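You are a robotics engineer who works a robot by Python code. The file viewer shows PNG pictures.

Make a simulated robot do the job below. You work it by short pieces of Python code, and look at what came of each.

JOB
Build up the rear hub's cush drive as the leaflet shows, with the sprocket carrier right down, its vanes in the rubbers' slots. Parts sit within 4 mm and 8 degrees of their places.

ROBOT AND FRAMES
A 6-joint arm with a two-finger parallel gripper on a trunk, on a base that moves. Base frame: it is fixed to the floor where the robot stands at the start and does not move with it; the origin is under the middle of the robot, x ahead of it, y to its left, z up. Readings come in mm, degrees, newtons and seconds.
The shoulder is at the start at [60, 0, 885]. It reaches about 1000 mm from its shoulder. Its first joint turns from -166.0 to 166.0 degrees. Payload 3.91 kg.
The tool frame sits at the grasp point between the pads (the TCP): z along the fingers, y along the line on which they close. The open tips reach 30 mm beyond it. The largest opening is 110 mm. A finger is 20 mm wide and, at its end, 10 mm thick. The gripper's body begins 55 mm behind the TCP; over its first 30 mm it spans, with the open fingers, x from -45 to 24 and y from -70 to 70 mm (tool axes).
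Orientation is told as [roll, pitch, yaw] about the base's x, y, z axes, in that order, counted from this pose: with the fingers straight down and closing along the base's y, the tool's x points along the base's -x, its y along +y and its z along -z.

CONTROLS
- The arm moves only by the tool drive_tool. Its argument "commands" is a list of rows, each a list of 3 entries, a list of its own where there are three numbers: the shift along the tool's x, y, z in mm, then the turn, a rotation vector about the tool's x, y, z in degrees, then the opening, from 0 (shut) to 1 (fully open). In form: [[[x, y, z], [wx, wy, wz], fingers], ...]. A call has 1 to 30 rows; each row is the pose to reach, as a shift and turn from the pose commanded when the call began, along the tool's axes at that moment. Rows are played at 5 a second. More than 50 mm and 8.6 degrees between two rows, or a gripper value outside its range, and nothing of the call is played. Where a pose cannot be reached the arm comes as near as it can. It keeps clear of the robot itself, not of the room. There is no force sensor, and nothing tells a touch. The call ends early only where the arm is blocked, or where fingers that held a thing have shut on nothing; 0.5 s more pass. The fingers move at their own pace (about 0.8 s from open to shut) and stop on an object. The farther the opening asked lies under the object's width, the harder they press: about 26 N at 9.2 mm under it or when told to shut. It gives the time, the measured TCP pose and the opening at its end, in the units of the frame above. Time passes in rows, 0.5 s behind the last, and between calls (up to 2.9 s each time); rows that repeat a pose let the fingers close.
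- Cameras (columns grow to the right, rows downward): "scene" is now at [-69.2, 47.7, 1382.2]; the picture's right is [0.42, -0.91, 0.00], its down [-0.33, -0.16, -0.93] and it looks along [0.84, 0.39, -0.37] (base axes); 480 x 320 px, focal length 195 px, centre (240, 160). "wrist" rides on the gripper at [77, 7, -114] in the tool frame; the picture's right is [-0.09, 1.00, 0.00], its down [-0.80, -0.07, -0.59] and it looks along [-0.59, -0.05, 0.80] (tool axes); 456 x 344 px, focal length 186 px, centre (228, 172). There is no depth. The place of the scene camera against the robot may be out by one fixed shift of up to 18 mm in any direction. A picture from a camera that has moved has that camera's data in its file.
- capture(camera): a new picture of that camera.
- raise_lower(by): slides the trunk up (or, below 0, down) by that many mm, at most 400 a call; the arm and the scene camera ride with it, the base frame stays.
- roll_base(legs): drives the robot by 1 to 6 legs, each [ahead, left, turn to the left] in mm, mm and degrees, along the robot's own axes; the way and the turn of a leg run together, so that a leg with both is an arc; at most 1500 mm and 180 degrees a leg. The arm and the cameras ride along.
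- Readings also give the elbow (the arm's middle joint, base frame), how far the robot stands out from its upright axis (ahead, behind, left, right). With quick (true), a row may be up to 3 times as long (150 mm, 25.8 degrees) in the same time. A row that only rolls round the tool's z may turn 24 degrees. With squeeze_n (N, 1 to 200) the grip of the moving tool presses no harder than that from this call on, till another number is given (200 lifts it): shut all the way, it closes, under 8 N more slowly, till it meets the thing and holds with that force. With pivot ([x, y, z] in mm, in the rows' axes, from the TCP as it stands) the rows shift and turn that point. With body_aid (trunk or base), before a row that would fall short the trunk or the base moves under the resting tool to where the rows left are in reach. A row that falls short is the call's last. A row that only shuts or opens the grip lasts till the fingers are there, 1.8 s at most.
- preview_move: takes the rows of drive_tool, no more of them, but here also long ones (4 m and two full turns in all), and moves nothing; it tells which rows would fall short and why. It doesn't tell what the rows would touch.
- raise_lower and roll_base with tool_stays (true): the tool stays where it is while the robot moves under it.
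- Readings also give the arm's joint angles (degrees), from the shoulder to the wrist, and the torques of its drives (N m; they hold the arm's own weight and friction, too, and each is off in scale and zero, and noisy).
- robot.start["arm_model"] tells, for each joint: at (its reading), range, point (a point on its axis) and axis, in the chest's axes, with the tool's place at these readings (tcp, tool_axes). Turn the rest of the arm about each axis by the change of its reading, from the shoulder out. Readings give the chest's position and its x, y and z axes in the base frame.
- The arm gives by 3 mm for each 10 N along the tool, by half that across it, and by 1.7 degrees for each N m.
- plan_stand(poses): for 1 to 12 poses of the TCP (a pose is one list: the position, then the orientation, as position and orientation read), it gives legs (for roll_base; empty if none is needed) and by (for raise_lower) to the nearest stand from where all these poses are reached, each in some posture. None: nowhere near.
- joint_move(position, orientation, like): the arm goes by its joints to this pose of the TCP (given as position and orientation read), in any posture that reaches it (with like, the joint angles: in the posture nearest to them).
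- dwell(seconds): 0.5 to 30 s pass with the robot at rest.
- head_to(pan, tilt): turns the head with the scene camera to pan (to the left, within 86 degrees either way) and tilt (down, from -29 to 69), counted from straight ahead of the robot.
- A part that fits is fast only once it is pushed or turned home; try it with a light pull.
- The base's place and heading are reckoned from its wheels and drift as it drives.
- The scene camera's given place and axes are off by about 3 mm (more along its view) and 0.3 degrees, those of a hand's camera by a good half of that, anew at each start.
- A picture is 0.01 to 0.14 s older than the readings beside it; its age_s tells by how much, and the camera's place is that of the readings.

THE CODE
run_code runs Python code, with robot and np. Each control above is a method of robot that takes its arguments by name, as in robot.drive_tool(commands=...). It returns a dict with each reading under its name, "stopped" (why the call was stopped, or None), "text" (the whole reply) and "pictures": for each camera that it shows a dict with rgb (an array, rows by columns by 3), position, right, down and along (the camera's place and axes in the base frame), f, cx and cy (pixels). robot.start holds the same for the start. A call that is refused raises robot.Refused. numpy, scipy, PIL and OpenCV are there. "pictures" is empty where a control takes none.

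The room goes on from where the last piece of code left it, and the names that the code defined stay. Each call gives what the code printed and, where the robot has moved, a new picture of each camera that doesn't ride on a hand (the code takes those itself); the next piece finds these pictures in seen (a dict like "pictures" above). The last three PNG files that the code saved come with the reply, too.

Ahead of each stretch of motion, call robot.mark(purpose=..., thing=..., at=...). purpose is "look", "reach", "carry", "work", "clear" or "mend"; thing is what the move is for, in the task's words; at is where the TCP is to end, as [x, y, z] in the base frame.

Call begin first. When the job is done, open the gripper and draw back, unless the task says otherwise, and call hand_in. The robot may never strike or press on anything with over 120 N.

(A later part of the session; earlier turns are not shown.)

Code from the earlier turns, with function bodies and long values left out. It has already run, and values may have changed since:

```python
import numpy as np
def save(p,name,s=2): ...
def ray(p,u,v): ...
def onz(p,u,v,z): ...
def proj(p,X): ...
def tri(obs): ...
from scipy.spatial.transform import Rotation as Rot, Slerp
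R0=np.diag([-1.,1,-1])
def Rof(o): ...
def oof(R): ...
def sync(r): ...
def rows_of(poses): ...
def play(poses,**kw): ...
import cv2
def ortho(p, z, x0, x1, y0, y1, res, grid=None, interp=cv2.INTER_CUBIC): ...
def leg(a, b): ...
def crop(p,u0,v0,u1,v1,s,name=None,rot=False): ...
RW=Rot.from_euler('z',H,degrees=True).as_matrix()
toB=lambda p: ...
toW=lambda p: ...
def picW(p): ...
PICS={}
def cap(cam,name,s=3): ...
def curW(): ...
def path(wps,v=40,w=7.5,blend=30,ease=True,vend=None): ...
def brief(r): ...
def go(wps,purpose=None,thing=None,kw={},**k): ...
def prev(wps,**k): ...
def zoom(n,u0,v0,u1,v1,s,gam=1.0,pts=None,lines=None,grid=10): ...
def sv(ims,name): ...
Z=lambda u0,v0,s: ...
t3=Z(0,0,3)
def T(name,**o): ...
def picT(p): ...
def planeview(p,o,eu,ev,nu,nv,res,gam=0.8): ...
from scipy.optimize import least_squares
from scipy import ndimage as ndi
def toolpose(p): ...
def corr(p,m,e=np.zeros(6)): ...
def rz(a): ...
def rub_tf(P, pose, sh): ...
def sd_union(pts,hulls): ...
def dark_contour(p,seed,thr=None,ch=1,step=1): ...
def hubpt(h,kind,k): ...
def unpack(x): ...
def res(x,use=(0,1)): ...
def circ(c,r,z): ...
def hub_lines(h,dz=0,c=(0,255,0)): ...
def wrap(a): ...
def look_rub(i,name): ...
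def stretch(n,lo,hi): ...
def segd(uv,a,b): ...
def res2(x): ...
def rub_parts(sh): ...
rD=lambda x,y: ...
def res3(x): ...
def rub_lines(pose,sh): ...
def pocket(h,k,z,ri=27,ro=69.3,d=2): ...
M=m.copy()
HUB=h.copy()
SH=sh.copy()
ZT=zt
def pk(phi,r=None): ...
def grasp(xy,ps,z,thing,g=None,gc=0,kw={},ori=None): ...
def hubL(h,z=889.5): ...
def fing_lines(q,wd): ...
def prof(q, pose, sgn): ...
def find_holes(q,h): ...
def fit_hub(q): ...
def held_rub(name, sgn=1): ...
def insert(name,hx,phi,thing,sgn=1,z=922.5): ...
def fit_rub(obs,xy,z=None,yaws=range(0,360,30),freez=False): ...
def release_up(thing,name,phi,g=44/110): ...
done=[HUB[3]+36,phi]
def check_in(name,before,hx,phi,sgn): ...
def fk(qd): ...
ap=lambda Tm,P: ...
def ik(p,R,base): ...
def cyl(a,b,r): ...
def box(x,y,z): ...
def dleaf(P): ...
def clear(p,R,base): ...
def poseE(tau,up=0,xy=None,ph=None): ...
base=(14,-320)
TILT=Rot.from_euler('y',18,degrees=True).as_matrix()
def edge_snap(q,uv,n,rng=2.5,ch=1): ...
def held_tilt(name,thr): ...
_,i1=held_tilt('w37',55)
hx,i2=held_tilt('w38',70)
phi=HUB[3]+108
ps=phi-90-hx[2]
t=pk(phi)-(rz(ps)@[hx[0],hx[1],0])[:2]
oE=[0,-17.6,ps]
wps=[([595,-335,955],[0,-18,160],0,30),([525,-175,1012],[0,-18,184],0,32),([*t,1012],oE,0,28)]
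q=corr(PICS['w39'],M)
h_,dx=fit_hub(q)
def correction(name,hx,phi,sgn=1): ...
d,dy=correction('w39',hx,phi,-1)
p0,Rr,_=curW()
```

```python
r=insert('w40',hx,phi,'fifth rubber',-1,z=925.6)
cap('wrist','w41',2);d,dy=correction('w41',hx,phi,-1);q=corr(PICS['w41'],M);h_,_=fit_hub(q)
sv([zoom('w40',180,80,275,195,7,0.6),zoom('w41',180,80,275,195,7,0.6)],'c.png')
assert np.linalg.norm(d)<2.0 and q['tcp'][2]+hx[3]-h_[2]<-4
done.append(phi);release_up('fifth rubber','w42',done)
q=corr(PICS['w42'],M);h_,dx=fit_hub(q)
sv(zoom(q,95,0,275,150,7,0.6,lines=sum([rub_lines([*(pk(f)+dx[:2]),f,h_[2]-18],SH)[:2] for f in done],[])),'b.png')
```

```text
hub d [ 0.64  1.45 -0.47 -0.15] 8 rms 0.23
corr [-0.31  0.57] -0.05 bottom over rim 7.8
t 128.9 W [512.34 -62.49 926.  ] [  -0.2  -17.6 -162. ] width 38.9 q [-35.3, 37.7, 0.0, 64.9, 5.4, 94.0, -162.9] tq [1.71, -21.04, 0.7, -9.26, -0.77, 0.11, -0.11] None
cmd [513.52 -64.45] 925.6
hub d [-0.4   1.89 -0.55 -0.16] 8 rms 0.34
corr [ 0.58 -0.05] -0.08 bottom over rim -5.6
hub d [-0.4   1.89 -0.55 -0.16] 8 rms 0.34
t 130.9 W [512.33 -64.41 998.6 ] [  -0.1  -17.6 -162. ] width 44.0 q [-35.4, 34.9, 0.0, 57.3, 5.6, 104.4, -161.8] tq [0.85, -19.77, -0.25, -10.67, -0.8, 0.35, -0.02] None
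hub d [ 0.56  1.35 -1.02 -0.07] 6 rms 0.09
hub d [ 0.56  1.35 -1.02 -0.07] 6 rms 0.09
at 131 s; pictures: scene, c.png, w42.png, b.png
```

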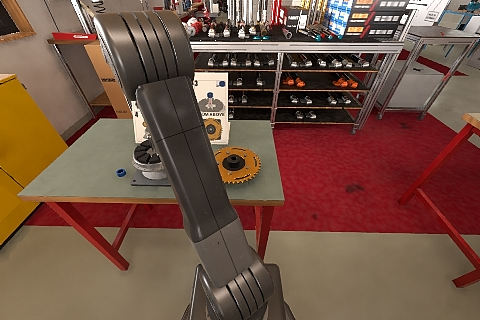

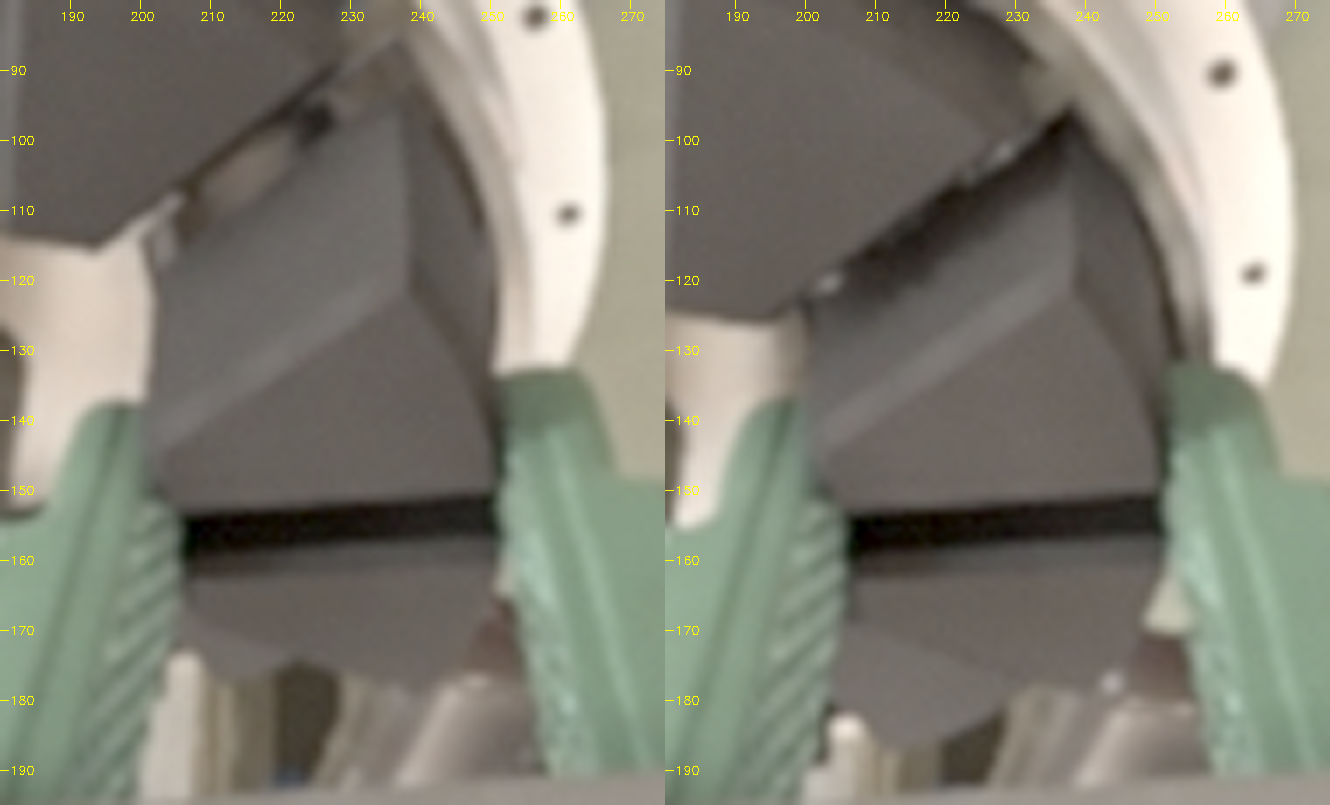

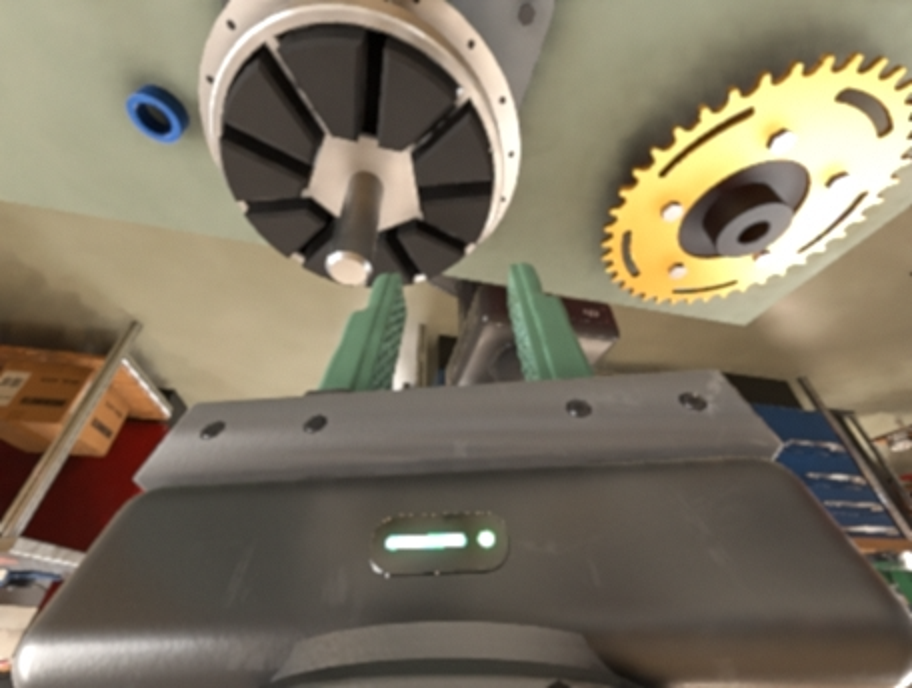

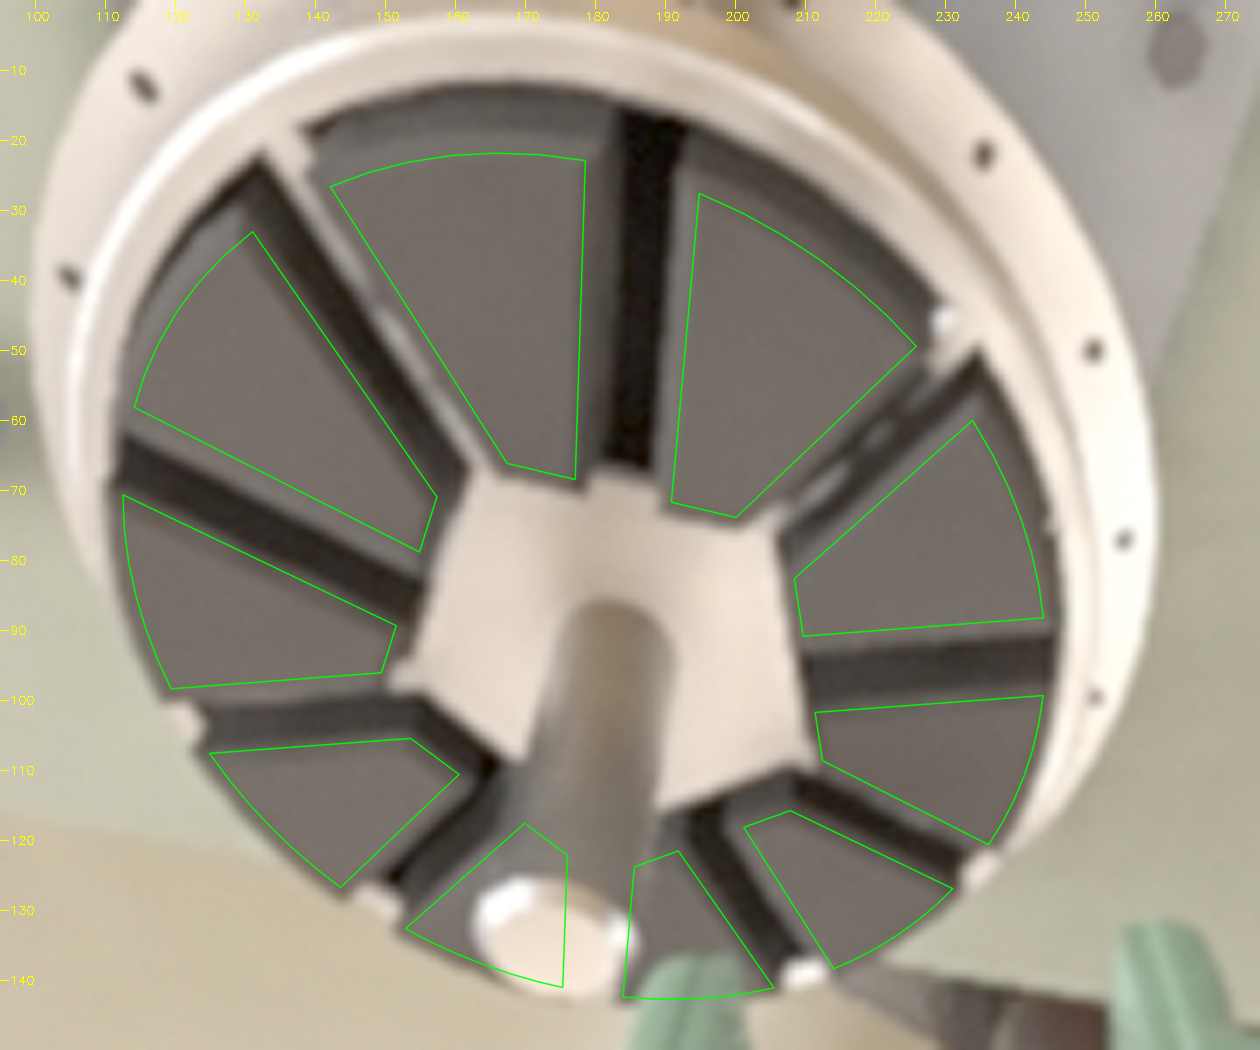

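```python
def blue_contours(q,seed):
    a=q['rgb'].astype(float);b=ndi.gaussian_filter((a[...,2]-a[...,0])/(a.sum(2)/3+25),0.4)
    u,v=int(seed[0]),int(seed[1]);u0,v0=max(u-36,0),max(v-36,0);s=8
    w=cv2.resize(b[v0:v+36,u0:u+36],None,fx=s,fy=s,interpolation=cv2.INTER_CUBIC)
    cs,_=cv2.findContours((w>0.25).astype(np.uint8),cv2.RETR_EXTERNAL,cv2.CHAIN_APPROX_NONE)
    return (max(cs,key=len)[::8,0]+.5)/s+[u0,v0]
def sp_hull(c,r,hh): return np.vstack([circ(c,r-.7,c[2]),circ(c,r,c[2]+.7),circ(c,r,c[2]+hh-.7),circ(c,r-.7,c[2]+hh)])
ob=[(corr(PICS[n],M),blue_contours(PICS[n],proj(corr(PICS[n],M),[463,127,808]))) for n in('w7','w8','w11','w31','w39','w42')]
s=least_squares(lambda x:np.concatenate([sd_union(c,[proj(q,sp_hull([*x[2+2*i:4+2*i],ZT],x[0],x[1]))]) for i,(q,c) in enumerate(ob)]),[14.5,13]+[463,127]*6,loss='soft_l1',f_scale=.3)
print('spacer',s.x,np.sqrt(np.mean(s.fun**2)));SP=s.x.copy()
ims=[]
for i in(1,3,5):
    q,c=ob[i];u,v=c.mean(0).astype(int);cc=SP[2+2*i:4+2*i];v=max(v,24)
    ims.append(zoom(q,u-24,v-24,u+24,v+24,10,0.8,lines=[circ(cc,SP[0],ZT+SP[1]),circ(cc,10.5,ZT+SP[1]),circ(cc,10.5,ZT)]))
sv(ims,'a.png')
BO={'w5':[t3(726,187),t3(815,234),t3(793,333),t3(705,353),t3(658,271)],'w6':[t3(241,27),t3(398,125),t3(404,242),t3(292,240),t3(182,122)],'w7':[t3(69,267),t3(205,351),t3(211,446),t3(101,435),None]}
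for n in BO:
    q=corr(PICS[n],M)
    for z in(834,838):
        P=np.array([onz(q,*uv,z) for uv in BO[n] if uv]);print(n,z,P[:,:2].round(1).tolist())
for k in range(5): print(tri([(corr(PICS[n],M),*BO[n][k]) for n in BO if BO[n][k]]))
print('vane foot',onz(corr(PICS['w36'],M),333.5,168.7,ZT),'bolt',onz(corr(PICS['w38'],M),308,185.5,836))
sv([ortho(corr(PICS[n],M),830,385,605,-410,-190,0.35) for n in('w5','w35')],'b.png')
sv(zoom(stretch('w41',0,130),300,40,456,195,7),'c.png')
```

```text
spacer [ 14.99  13.39 464.2  127.26 464.26 127.77 465.34 127.95 464.94 128.23
 464.33 125.76 464.49 125.39] 0.2696317687446576
w5 834 [[437.3, -286.4], [490.7, -238.8], [552.6, -274.8], [538.9, -344.9], [467.1, -352.6]]
w5 838 [[436.8, -286.5], [489.7, -239.3], [551.0, -275.0], [537.5, -344.4], [466.3, -352.1]]
w6 834 [[436.3, -290.3], [489.0, -241.6], [552.1, -278.7], [537.0, -348.5], [466.0, -355.2]]
w6 838 [[435.5, -287.8], [487.6, -239.6], [550.0, -276.4], [535.1, -345.3], [464.9, -352.0]]
w7 834 [[436.1, -292.8], [489.1, -245.4], [552.7, -281.3], [537.7, -350.4]]
w7 838 [[435.6, -288.6], [488.0, -241.8], [550.8, -277.3], [536.0, -345.5]]
(array([ 435.68, -286.63,  839.91]), [array([-0.2, -0.4]), array([0.3, 0.5]), array([0.1, 0.2])])
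(array([ 487.88, -239.49,  839.9 ]), [array([-0.1, -0.7]), array([-0.1,  0.8]), array([0.5, 0.2])])
(array([ 549.71, -275.21,  839.97]), [array([-0.1, -0.2]), array([0.2, 0.4]), array([-0. , -0.1])])
(array([ 535.79, -344.5 ,  839.  ]), [array([-0.3, -0.5]), array([0.5, 0.6]), array([0. , 0.1])])
(array([ 465.64, -352.18,  837.75]), [array([-0.2, -0.3]), array([0.4, 0.5])])
vane foot [ 532.84 -346.9   800.64] bolt [ 526.53 -341.45  836.  ]
at 131 s; pictures: a.png, b.png, c.png
```

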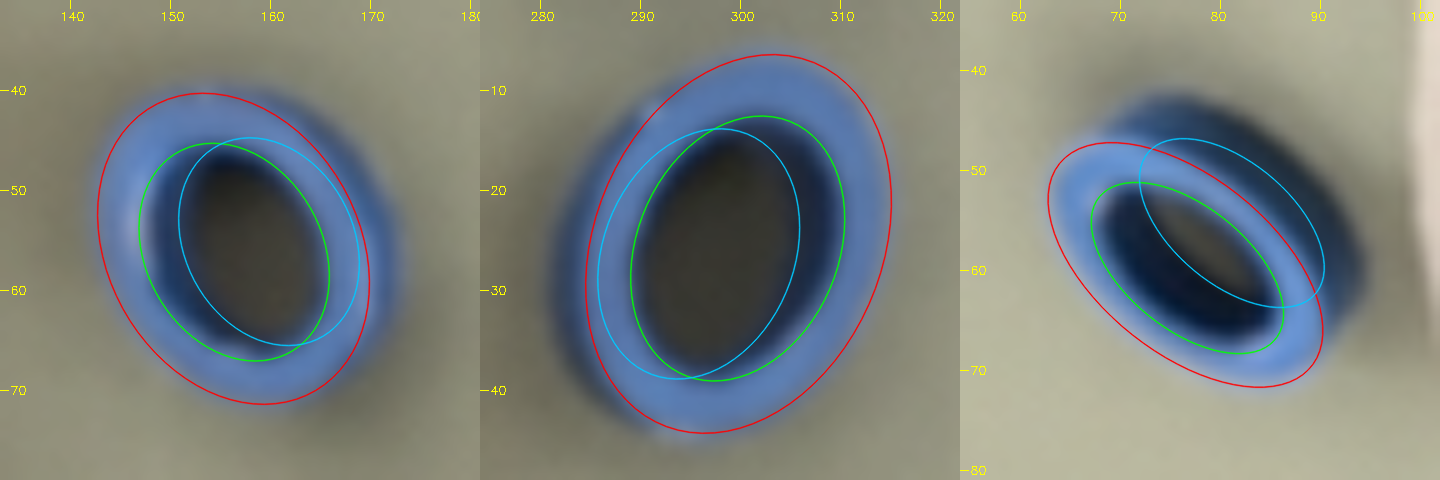

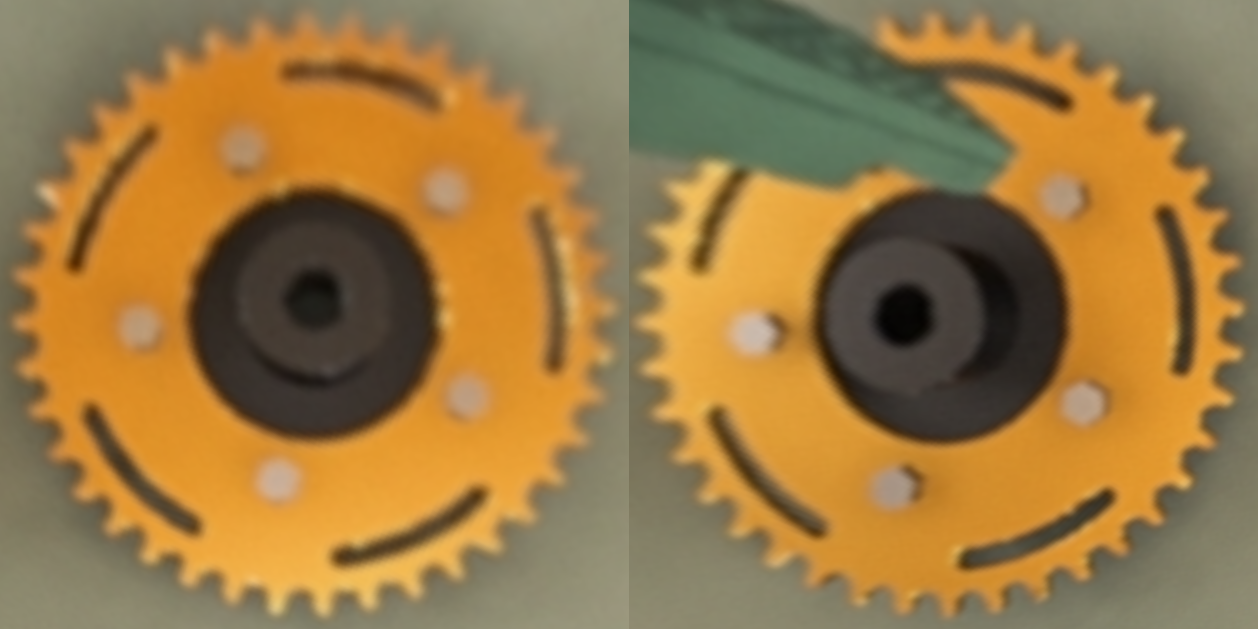

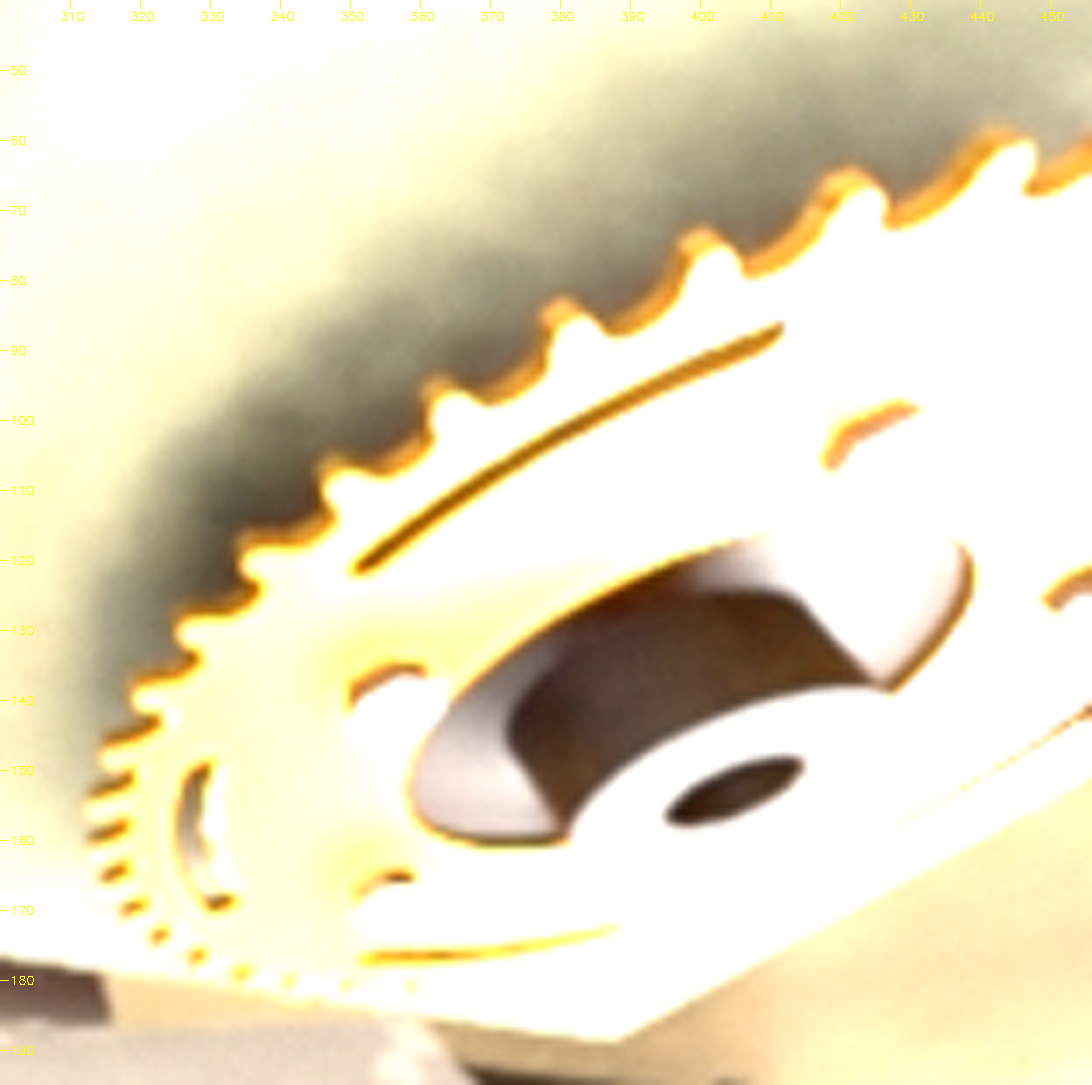

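```python
HUB[:2]+=[0.4,1.3];HUB[[2,6,8]]-=0.4
sp=np.array([464.6,125.8])
go([([506,-30,1016],[0,-14,185],52/110),([468,112,1005],[0,-3,138],52/110),([*sp,940],[0,0,125],52/110),([*sp,868],[0,0,125],52/110,24)],'reach','spacer',w=8.3)
def fit_sp(name,z=None,clip=None):
    q=corr(PICS[name],M);c=blue_contours(q,proj(q,[*q['tcp'][:2],808 if z is None else z+7]))
    if clip:c=c[clip(c)]
    f=lambda x,zz:sd_union(c,[proj(q,sp_hull([*x[:2],zz],SP[0],SP[1]))])
    s=least_squares(lambda x:f(x,ZT if z is None else z),q['tcp'][:2],loss='soft_l1',f_scale=.3);s2=least_squares(lambda x:f(x,x[2]),[*s.x,ZT if z is None else z],loss='soft_l1',f_scale=.3)
    print('spacer',s.x,s2.x,np.sqrt(np.mean(s.fun**2)).round(2),'tcp',q['tcp']);return s.x,q
cap('wrist','w43',2);sp,q=fit_sp('w43')
```

```text
t 134.1 W [464.25 126.95 868.1 ] [ -0.1   0.1 125. ] width 52.1 q [-55.2, 43.3, 0.0, 64.6, -0.1, 71.9, -69.6] tq [0.75, -22.9, -0.41, -9.42, -0.96, -0.12, -0.04] None
spacer [462.09 127.  ] [461.92 127.27 799.9 ] 0.31 tcp [462.33 126.81 868.18]
at 134 s; pictures: scene, w43.png
```

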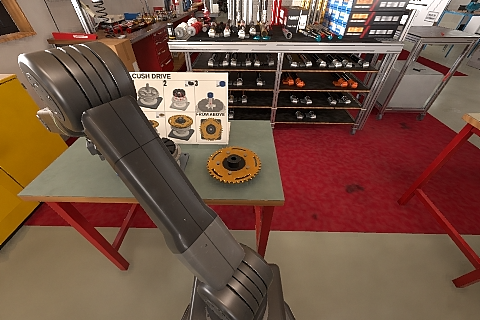

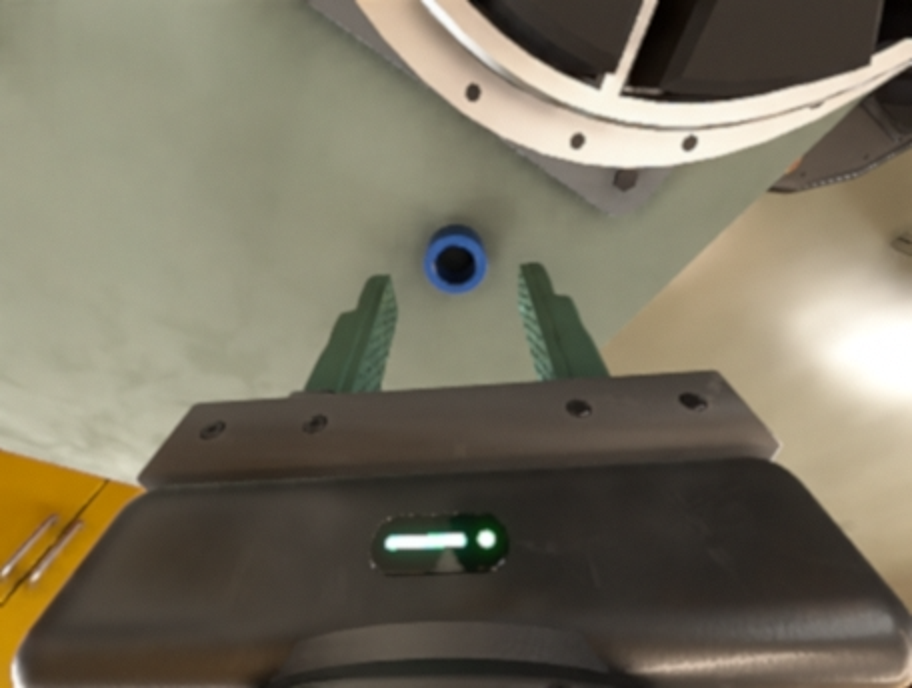

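```python
p0,Rr,_=curW();t=p0[:2]+(sp-q['tcp'][:2])
r=grasp(t,125,835.5,'spacer')
cap('wrist','w44',2);print(corr(PICS['w44'],M)['tcp'])
assert 26<r['width']<32
p0,Rr,_=curW()
r=go([(p0+[0,0,10],Rr,0,6),(p0+[0,0,45],Rr,0,14)],'carry','spacer')
cap('wrist','w45',2)
sv([zoom('w44',190,105,265,180,9,0.7),zoom('w45',190,105,265,180,9,0.7)],'b.png')
```

```text
t 136.3 W [462.64 127.51 834.4 ] [  0.    0.2 125. ] width 28.8 q [-55.2, 45.4, 0.0, 66.6, -0.1, 67.9, -69.5] tq [1.03, -24.51, 0.2, -8.92, -0.81, -0.12, -0.16] None
[461.93 127.67 834.93]
t 137.9 W [462.39 127.17 879.8 ] [  0.    0.2 125. ] width 28.8 q [-55.3, 42.6, 0.0, 63.5, -0.1, 73.8, -69.5] tq [0.74, -22.89, 0.85, -10.0, -0.97, -0.07, -0.07] None
at 138 s; pictures: scene, w44.png, w45.png, b.png
```

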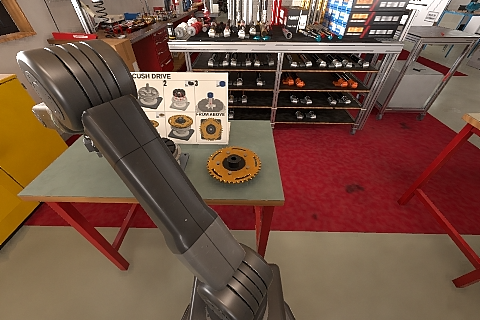

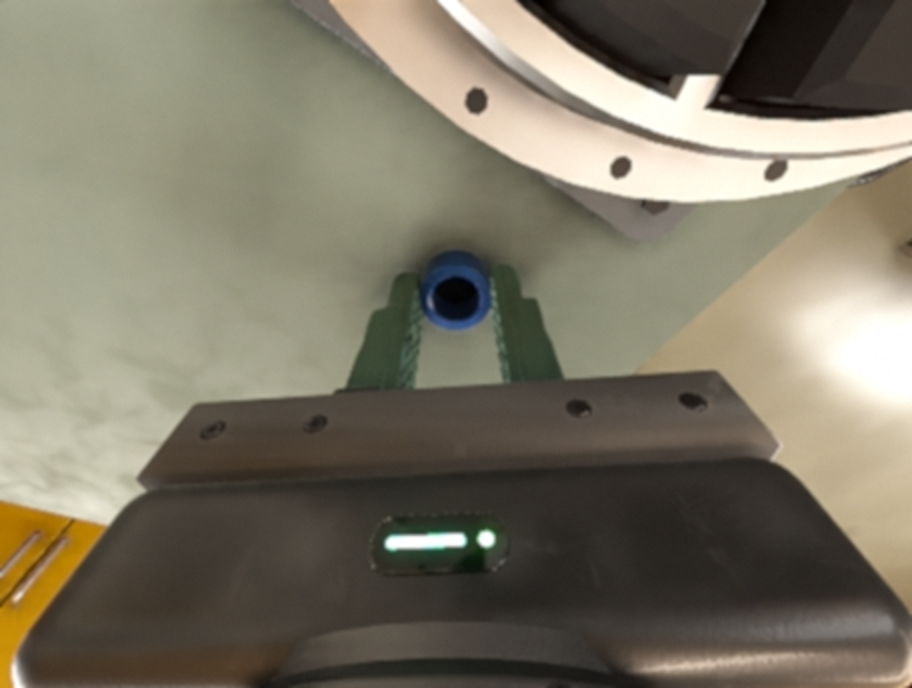

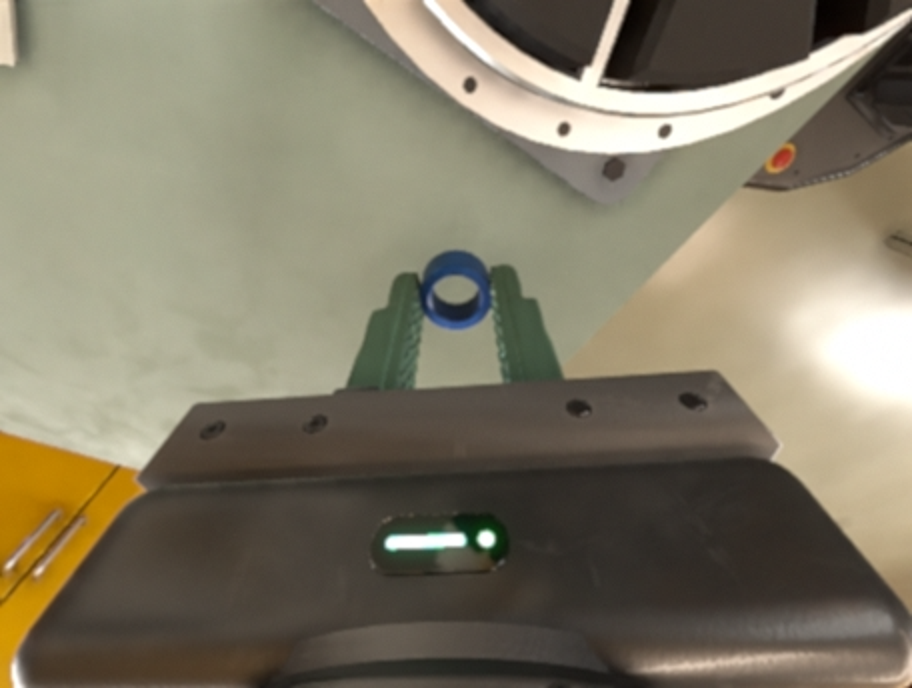

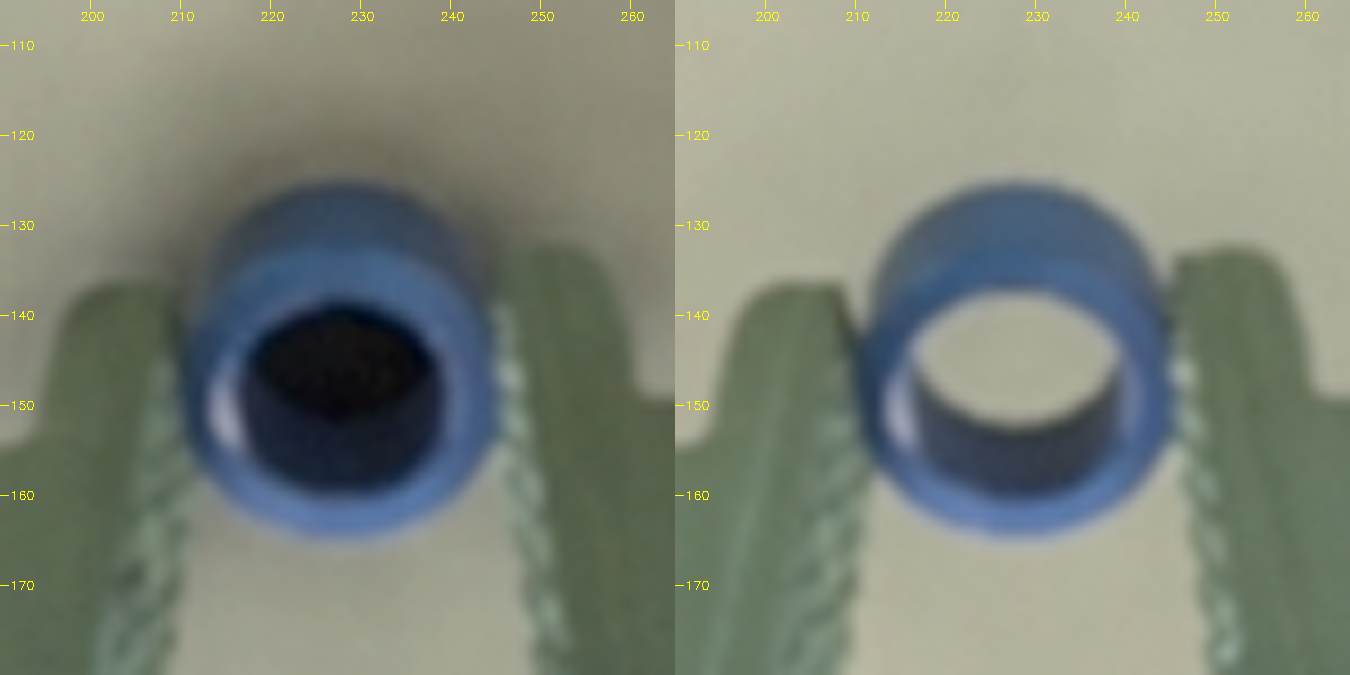

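```python
q=corr(PICS['w45'],M);xy,q=fit_sp('w45',z=q['tcp'][2]-34.5);hs=(q['R']@R0).T@(np.r_[xy,q['tcp'][2]-34.5]-q['tcp']);print(hs)
p0,Rr,_=curW();t=HUB[:2]+[-0.8,0]-(rz(105)@hs)[:2]
r=go([([466,118,960],[0,0,122],0,22),([482,45,1014],[0,0,112],0,26),([*t,1014],[0,0,105],0,22),([*t,1001.5],[0,0,105],0,10)],'carry','spacer')
cap('wrist','w46',2);q=corr(PICS['w46'],M);h_,dx=fit_hub(q)
cen=q['tcp']+q['R']@R0@hs;print(cen,h_[:2],h_[6])
sv([zoom(q,190,95,265,180,9,0.7),zoom(q,190,95,265,180,9,0.7,lines=[circ(h_,9.5,h_[2]),circ(h_,9.5,h_[6]-3),circ(h_,7.5,h_[6]),circ(cen,15,cen[2]+13.4)])],'b.png')
```

```text
spacer [462.47 127.46] [461.52 129.1  843.02] 0.8 tcp [462.47 128.2  880.65]
[ -0.58   0.46 -34.5 ]
t 140.8 W [ 491.84  -16.3  1000.5 ] [  0.3   0.2 105.2] width 28.8 q [-43.1, 27.9, 0.0, 67.1, 0.0, 85.3, -62.0] tq [0.38, -17.81, -0.15, -10.29, -1.0, -0.12, 0.02] None
hub d [-1.26  1.57  0.11 -0.07] 9 rms 0.15
[491.8  -16.71 966.54] [493.29 -17.88] 959.568392861223
at 141 s; pictures: scene, w46.png, b.png
```

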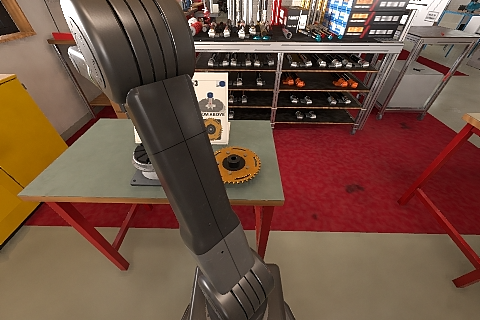

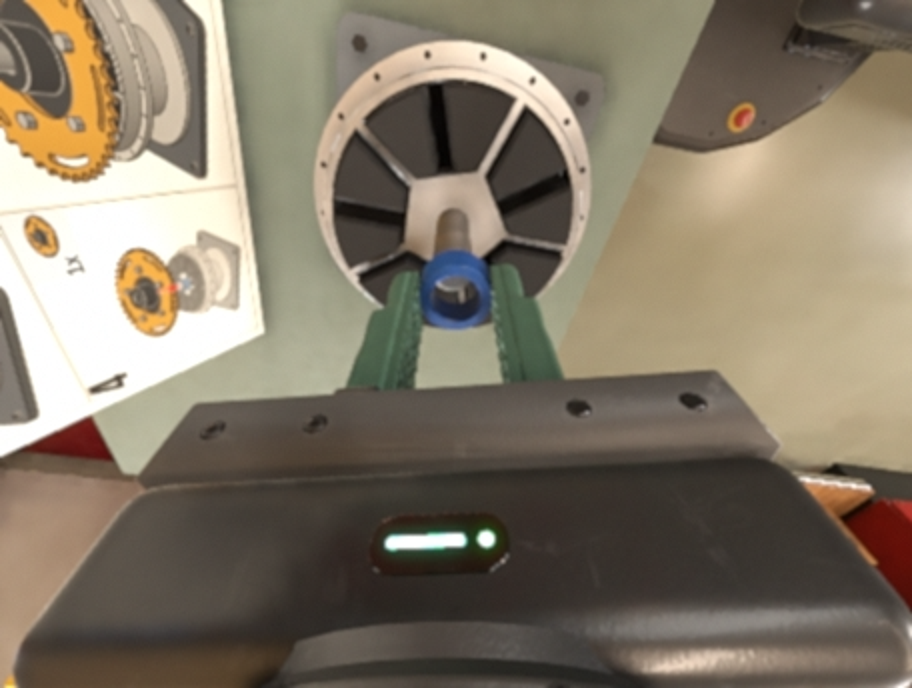

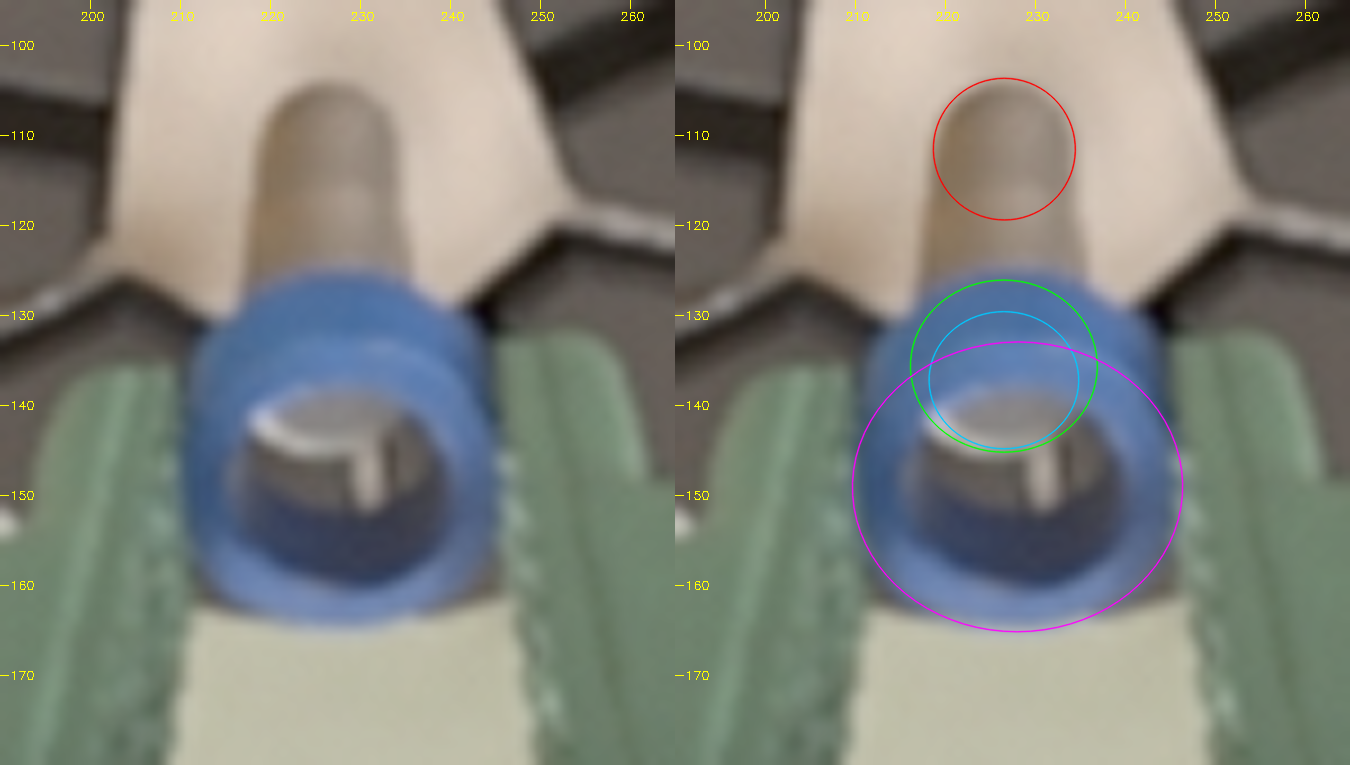

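```python
p0,Rr,_=curW();t=p0[:2]+0.85*(h_[:2]-cen[:2])
r=go([([*t,999],Rr,0,2.5),([*t,980],Rr,0,3.5)],'carry','spacer')
cap('wrist','w47',2);q=corr(PICS['w47'],M);h_,dx=fit_hub(q)
cen=q['tcp']+q['R']@R0@hs;print(cen,h_[:2],h_[6])
sv([zoom(q,190,95,265,180,9,0.7)],'b.png')
```

```text
t 142.9 W [493.43 -17.37 978.3 ] [  0.3   0.2 105.4] width 28.8 q [-42.8, 28.7, 0.0, 69.6, 0.0, 82.0, -62.3] tq [0.71, -18.24, 0.16, -10.22, -0.94, 0.02, -0.12] None
hub d [-1.2   1.89  1.21 -0.08] 8 rms 0.1
[493.34 -17.68 945.63] [493.34 -17.56] 960.6650202730387
at 143 s; pictures: scene, w47.png, b.png
```

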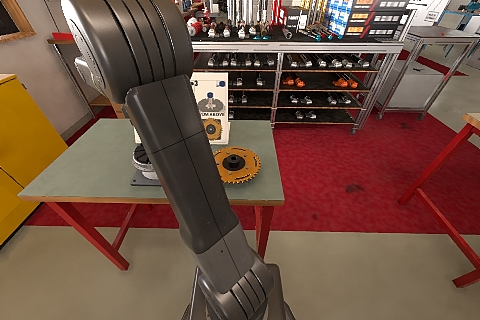

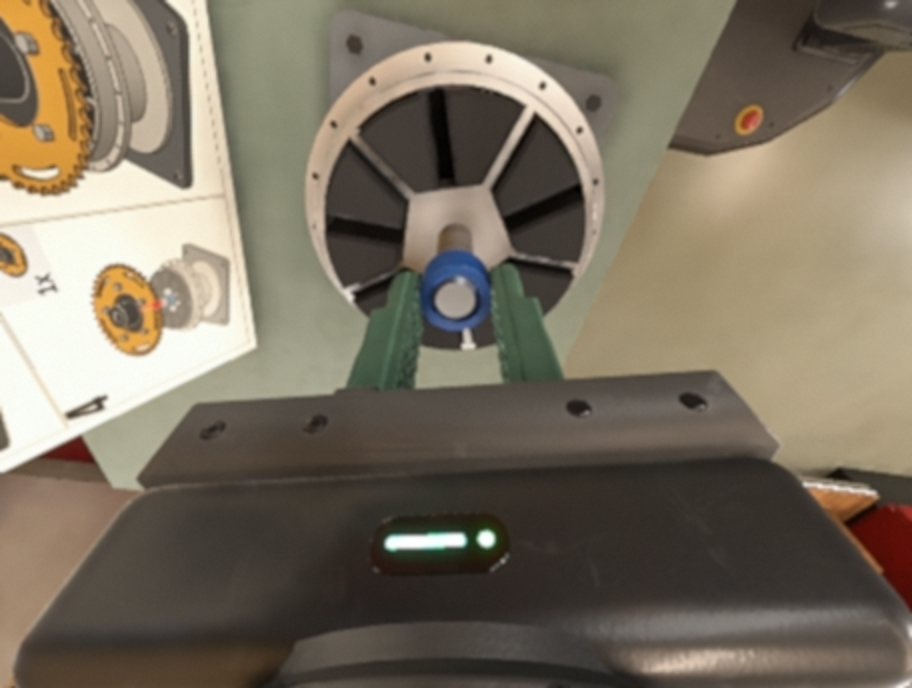

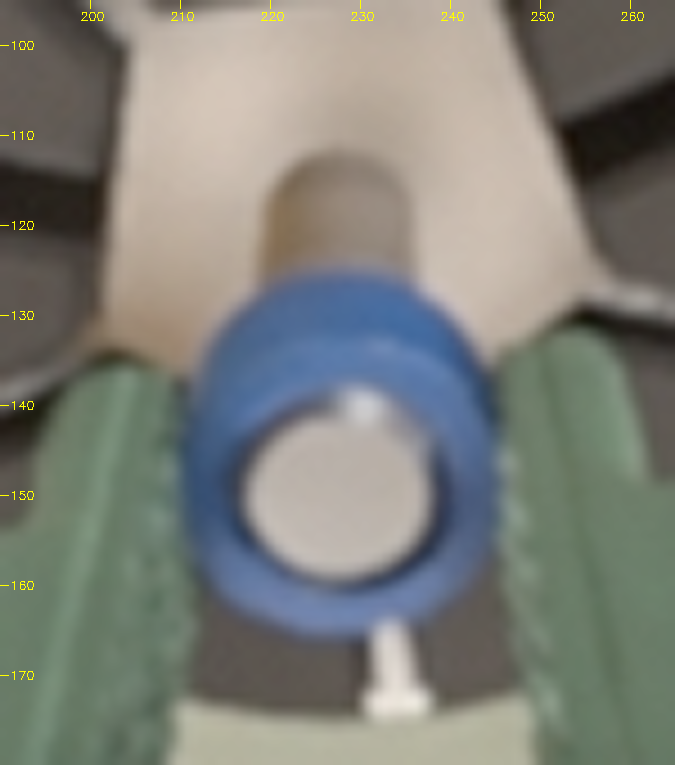

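```python
p0,Rr,_=curW()
r=go([([*p0[:2],934.5],Rr,0,9)],'carry','spacer')
cap('wrist','w48',2)
release_up('spacer','w49',done,g=34/110)
q=corr(PICS['w49'],M);h_,dx=fit_hub(q)
sv([zoom(q,150,15,305,170,5,0.6,lines=sum([rub_lines([*(pk(f)+dx[:2]),f,h_[2]-18],SH)[:2] for f in done],[])),zoom(q,195,85,260,160,10,0.7,lines=[circ(h_,15,h_[2]),circ(h_,15,h_[2]+13.4),circ(h_,7.5,h_[6])])],'b.png')
```

```text
t 144.7 W [494.36 -17.53 934.2 ] [  0.3   0.2 105.4] width 28.8 q [-42.9, 30.6, 0.0, 74.2, 0.0, 75.4, -62.2] tq [0.76, -18.29, 0.29, -9.11, -0.69, -0.03, -0.12] None
t 146.5 W [493.43 -18.69 999.1 ] [  0.1  -0.3 105.3] width 33.5 q [-42.6, 27.9, 0.0, 67.5, 0.3, 84.6, -62.5] tq [2.05, -17.71, 0.45, -10.29, -0.99, -0.06, -0.09] None
hub d [-0.17  1.44 -0.97 -0.15] 9 rms 0.15
hub d [-0.17  1.44 -0.97 -0.15] 9 rms 0.15
at 147 s; pictures: scene, w48.png, w49.png, b.png
```

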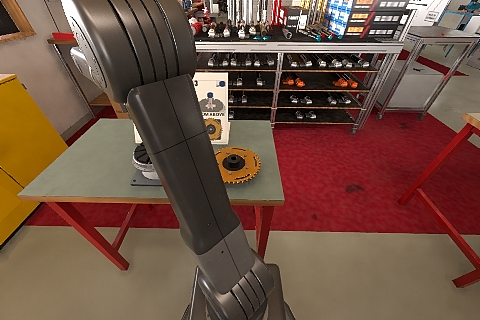

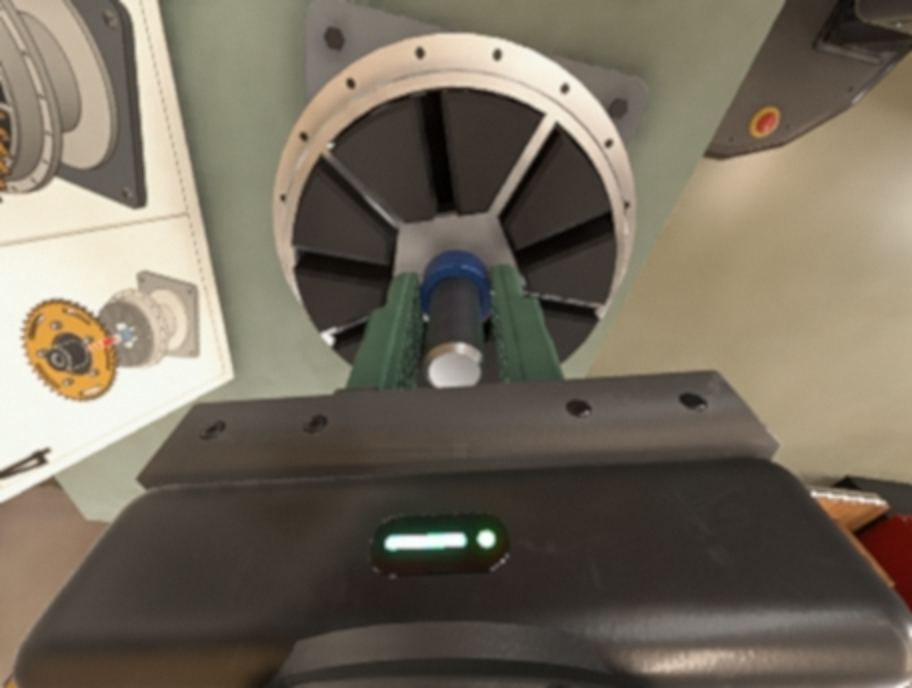

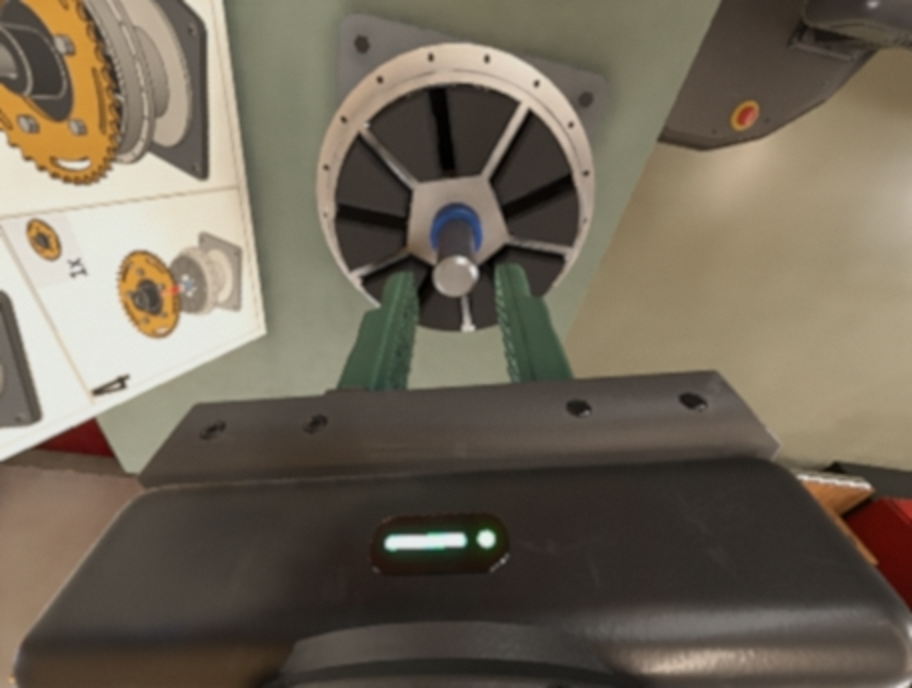

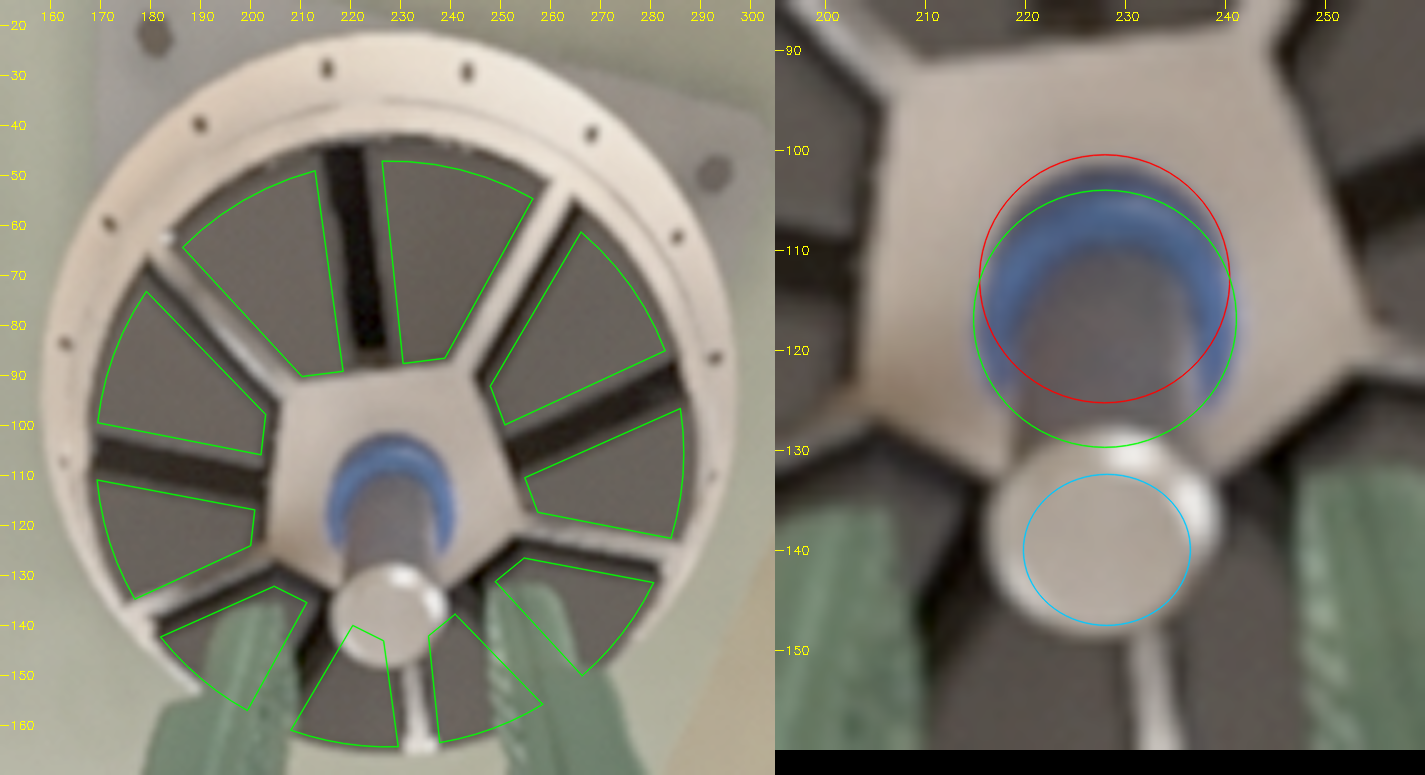

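```python
cc=np.array([494,-300.])
go([([493,-60,1006],[0,0,104],64/110),([494,-200,990],[0,0,98],64/110),([*cc,935],[0,0,95],64/110),([*cc,903],[0,0,95],64/110,20)],'reach','sprocket carrier')
cap('wrist','w50',2);cap('scene','s50',2);q=corr(PICS['w50'],M);print(q['tcp'])
def bolts(c,a,z,r=60.3): return np.array([[c[0]+r*np.cos(np.radians(a+72*k)),c[1]+r*np.sin(np.radians(a+72*k)),z] for k in range(5)])
sv(zoom(q,115,0,340,195,6,0.7,lines=[circ(cc,25,855.5),circ(cc,10.5,855.5),circ(cc,44,833)]+[circ(b,6.5,b[2]) for b in bolts(cc,24.3,840)]),'a.png')
sv(zoom('s50',115,125,195,195,10,0.7),'b.png')
```

```text
t 149.7 W [ 493.94 -299.89  903.3 ] [-0.1 -0.1 94.9] width 63.5 q [-11.6, 20.8, 0.0, 93.9, 0.1, 65.1, -83.1] tq [1.13, -13.44, 0.27, -8.36, -0.8, -0.21, -0.11] None
[ 493.84 -298.93  903.88]
at 150 s; pictures: scene, s50.png, a.png, b.png
```

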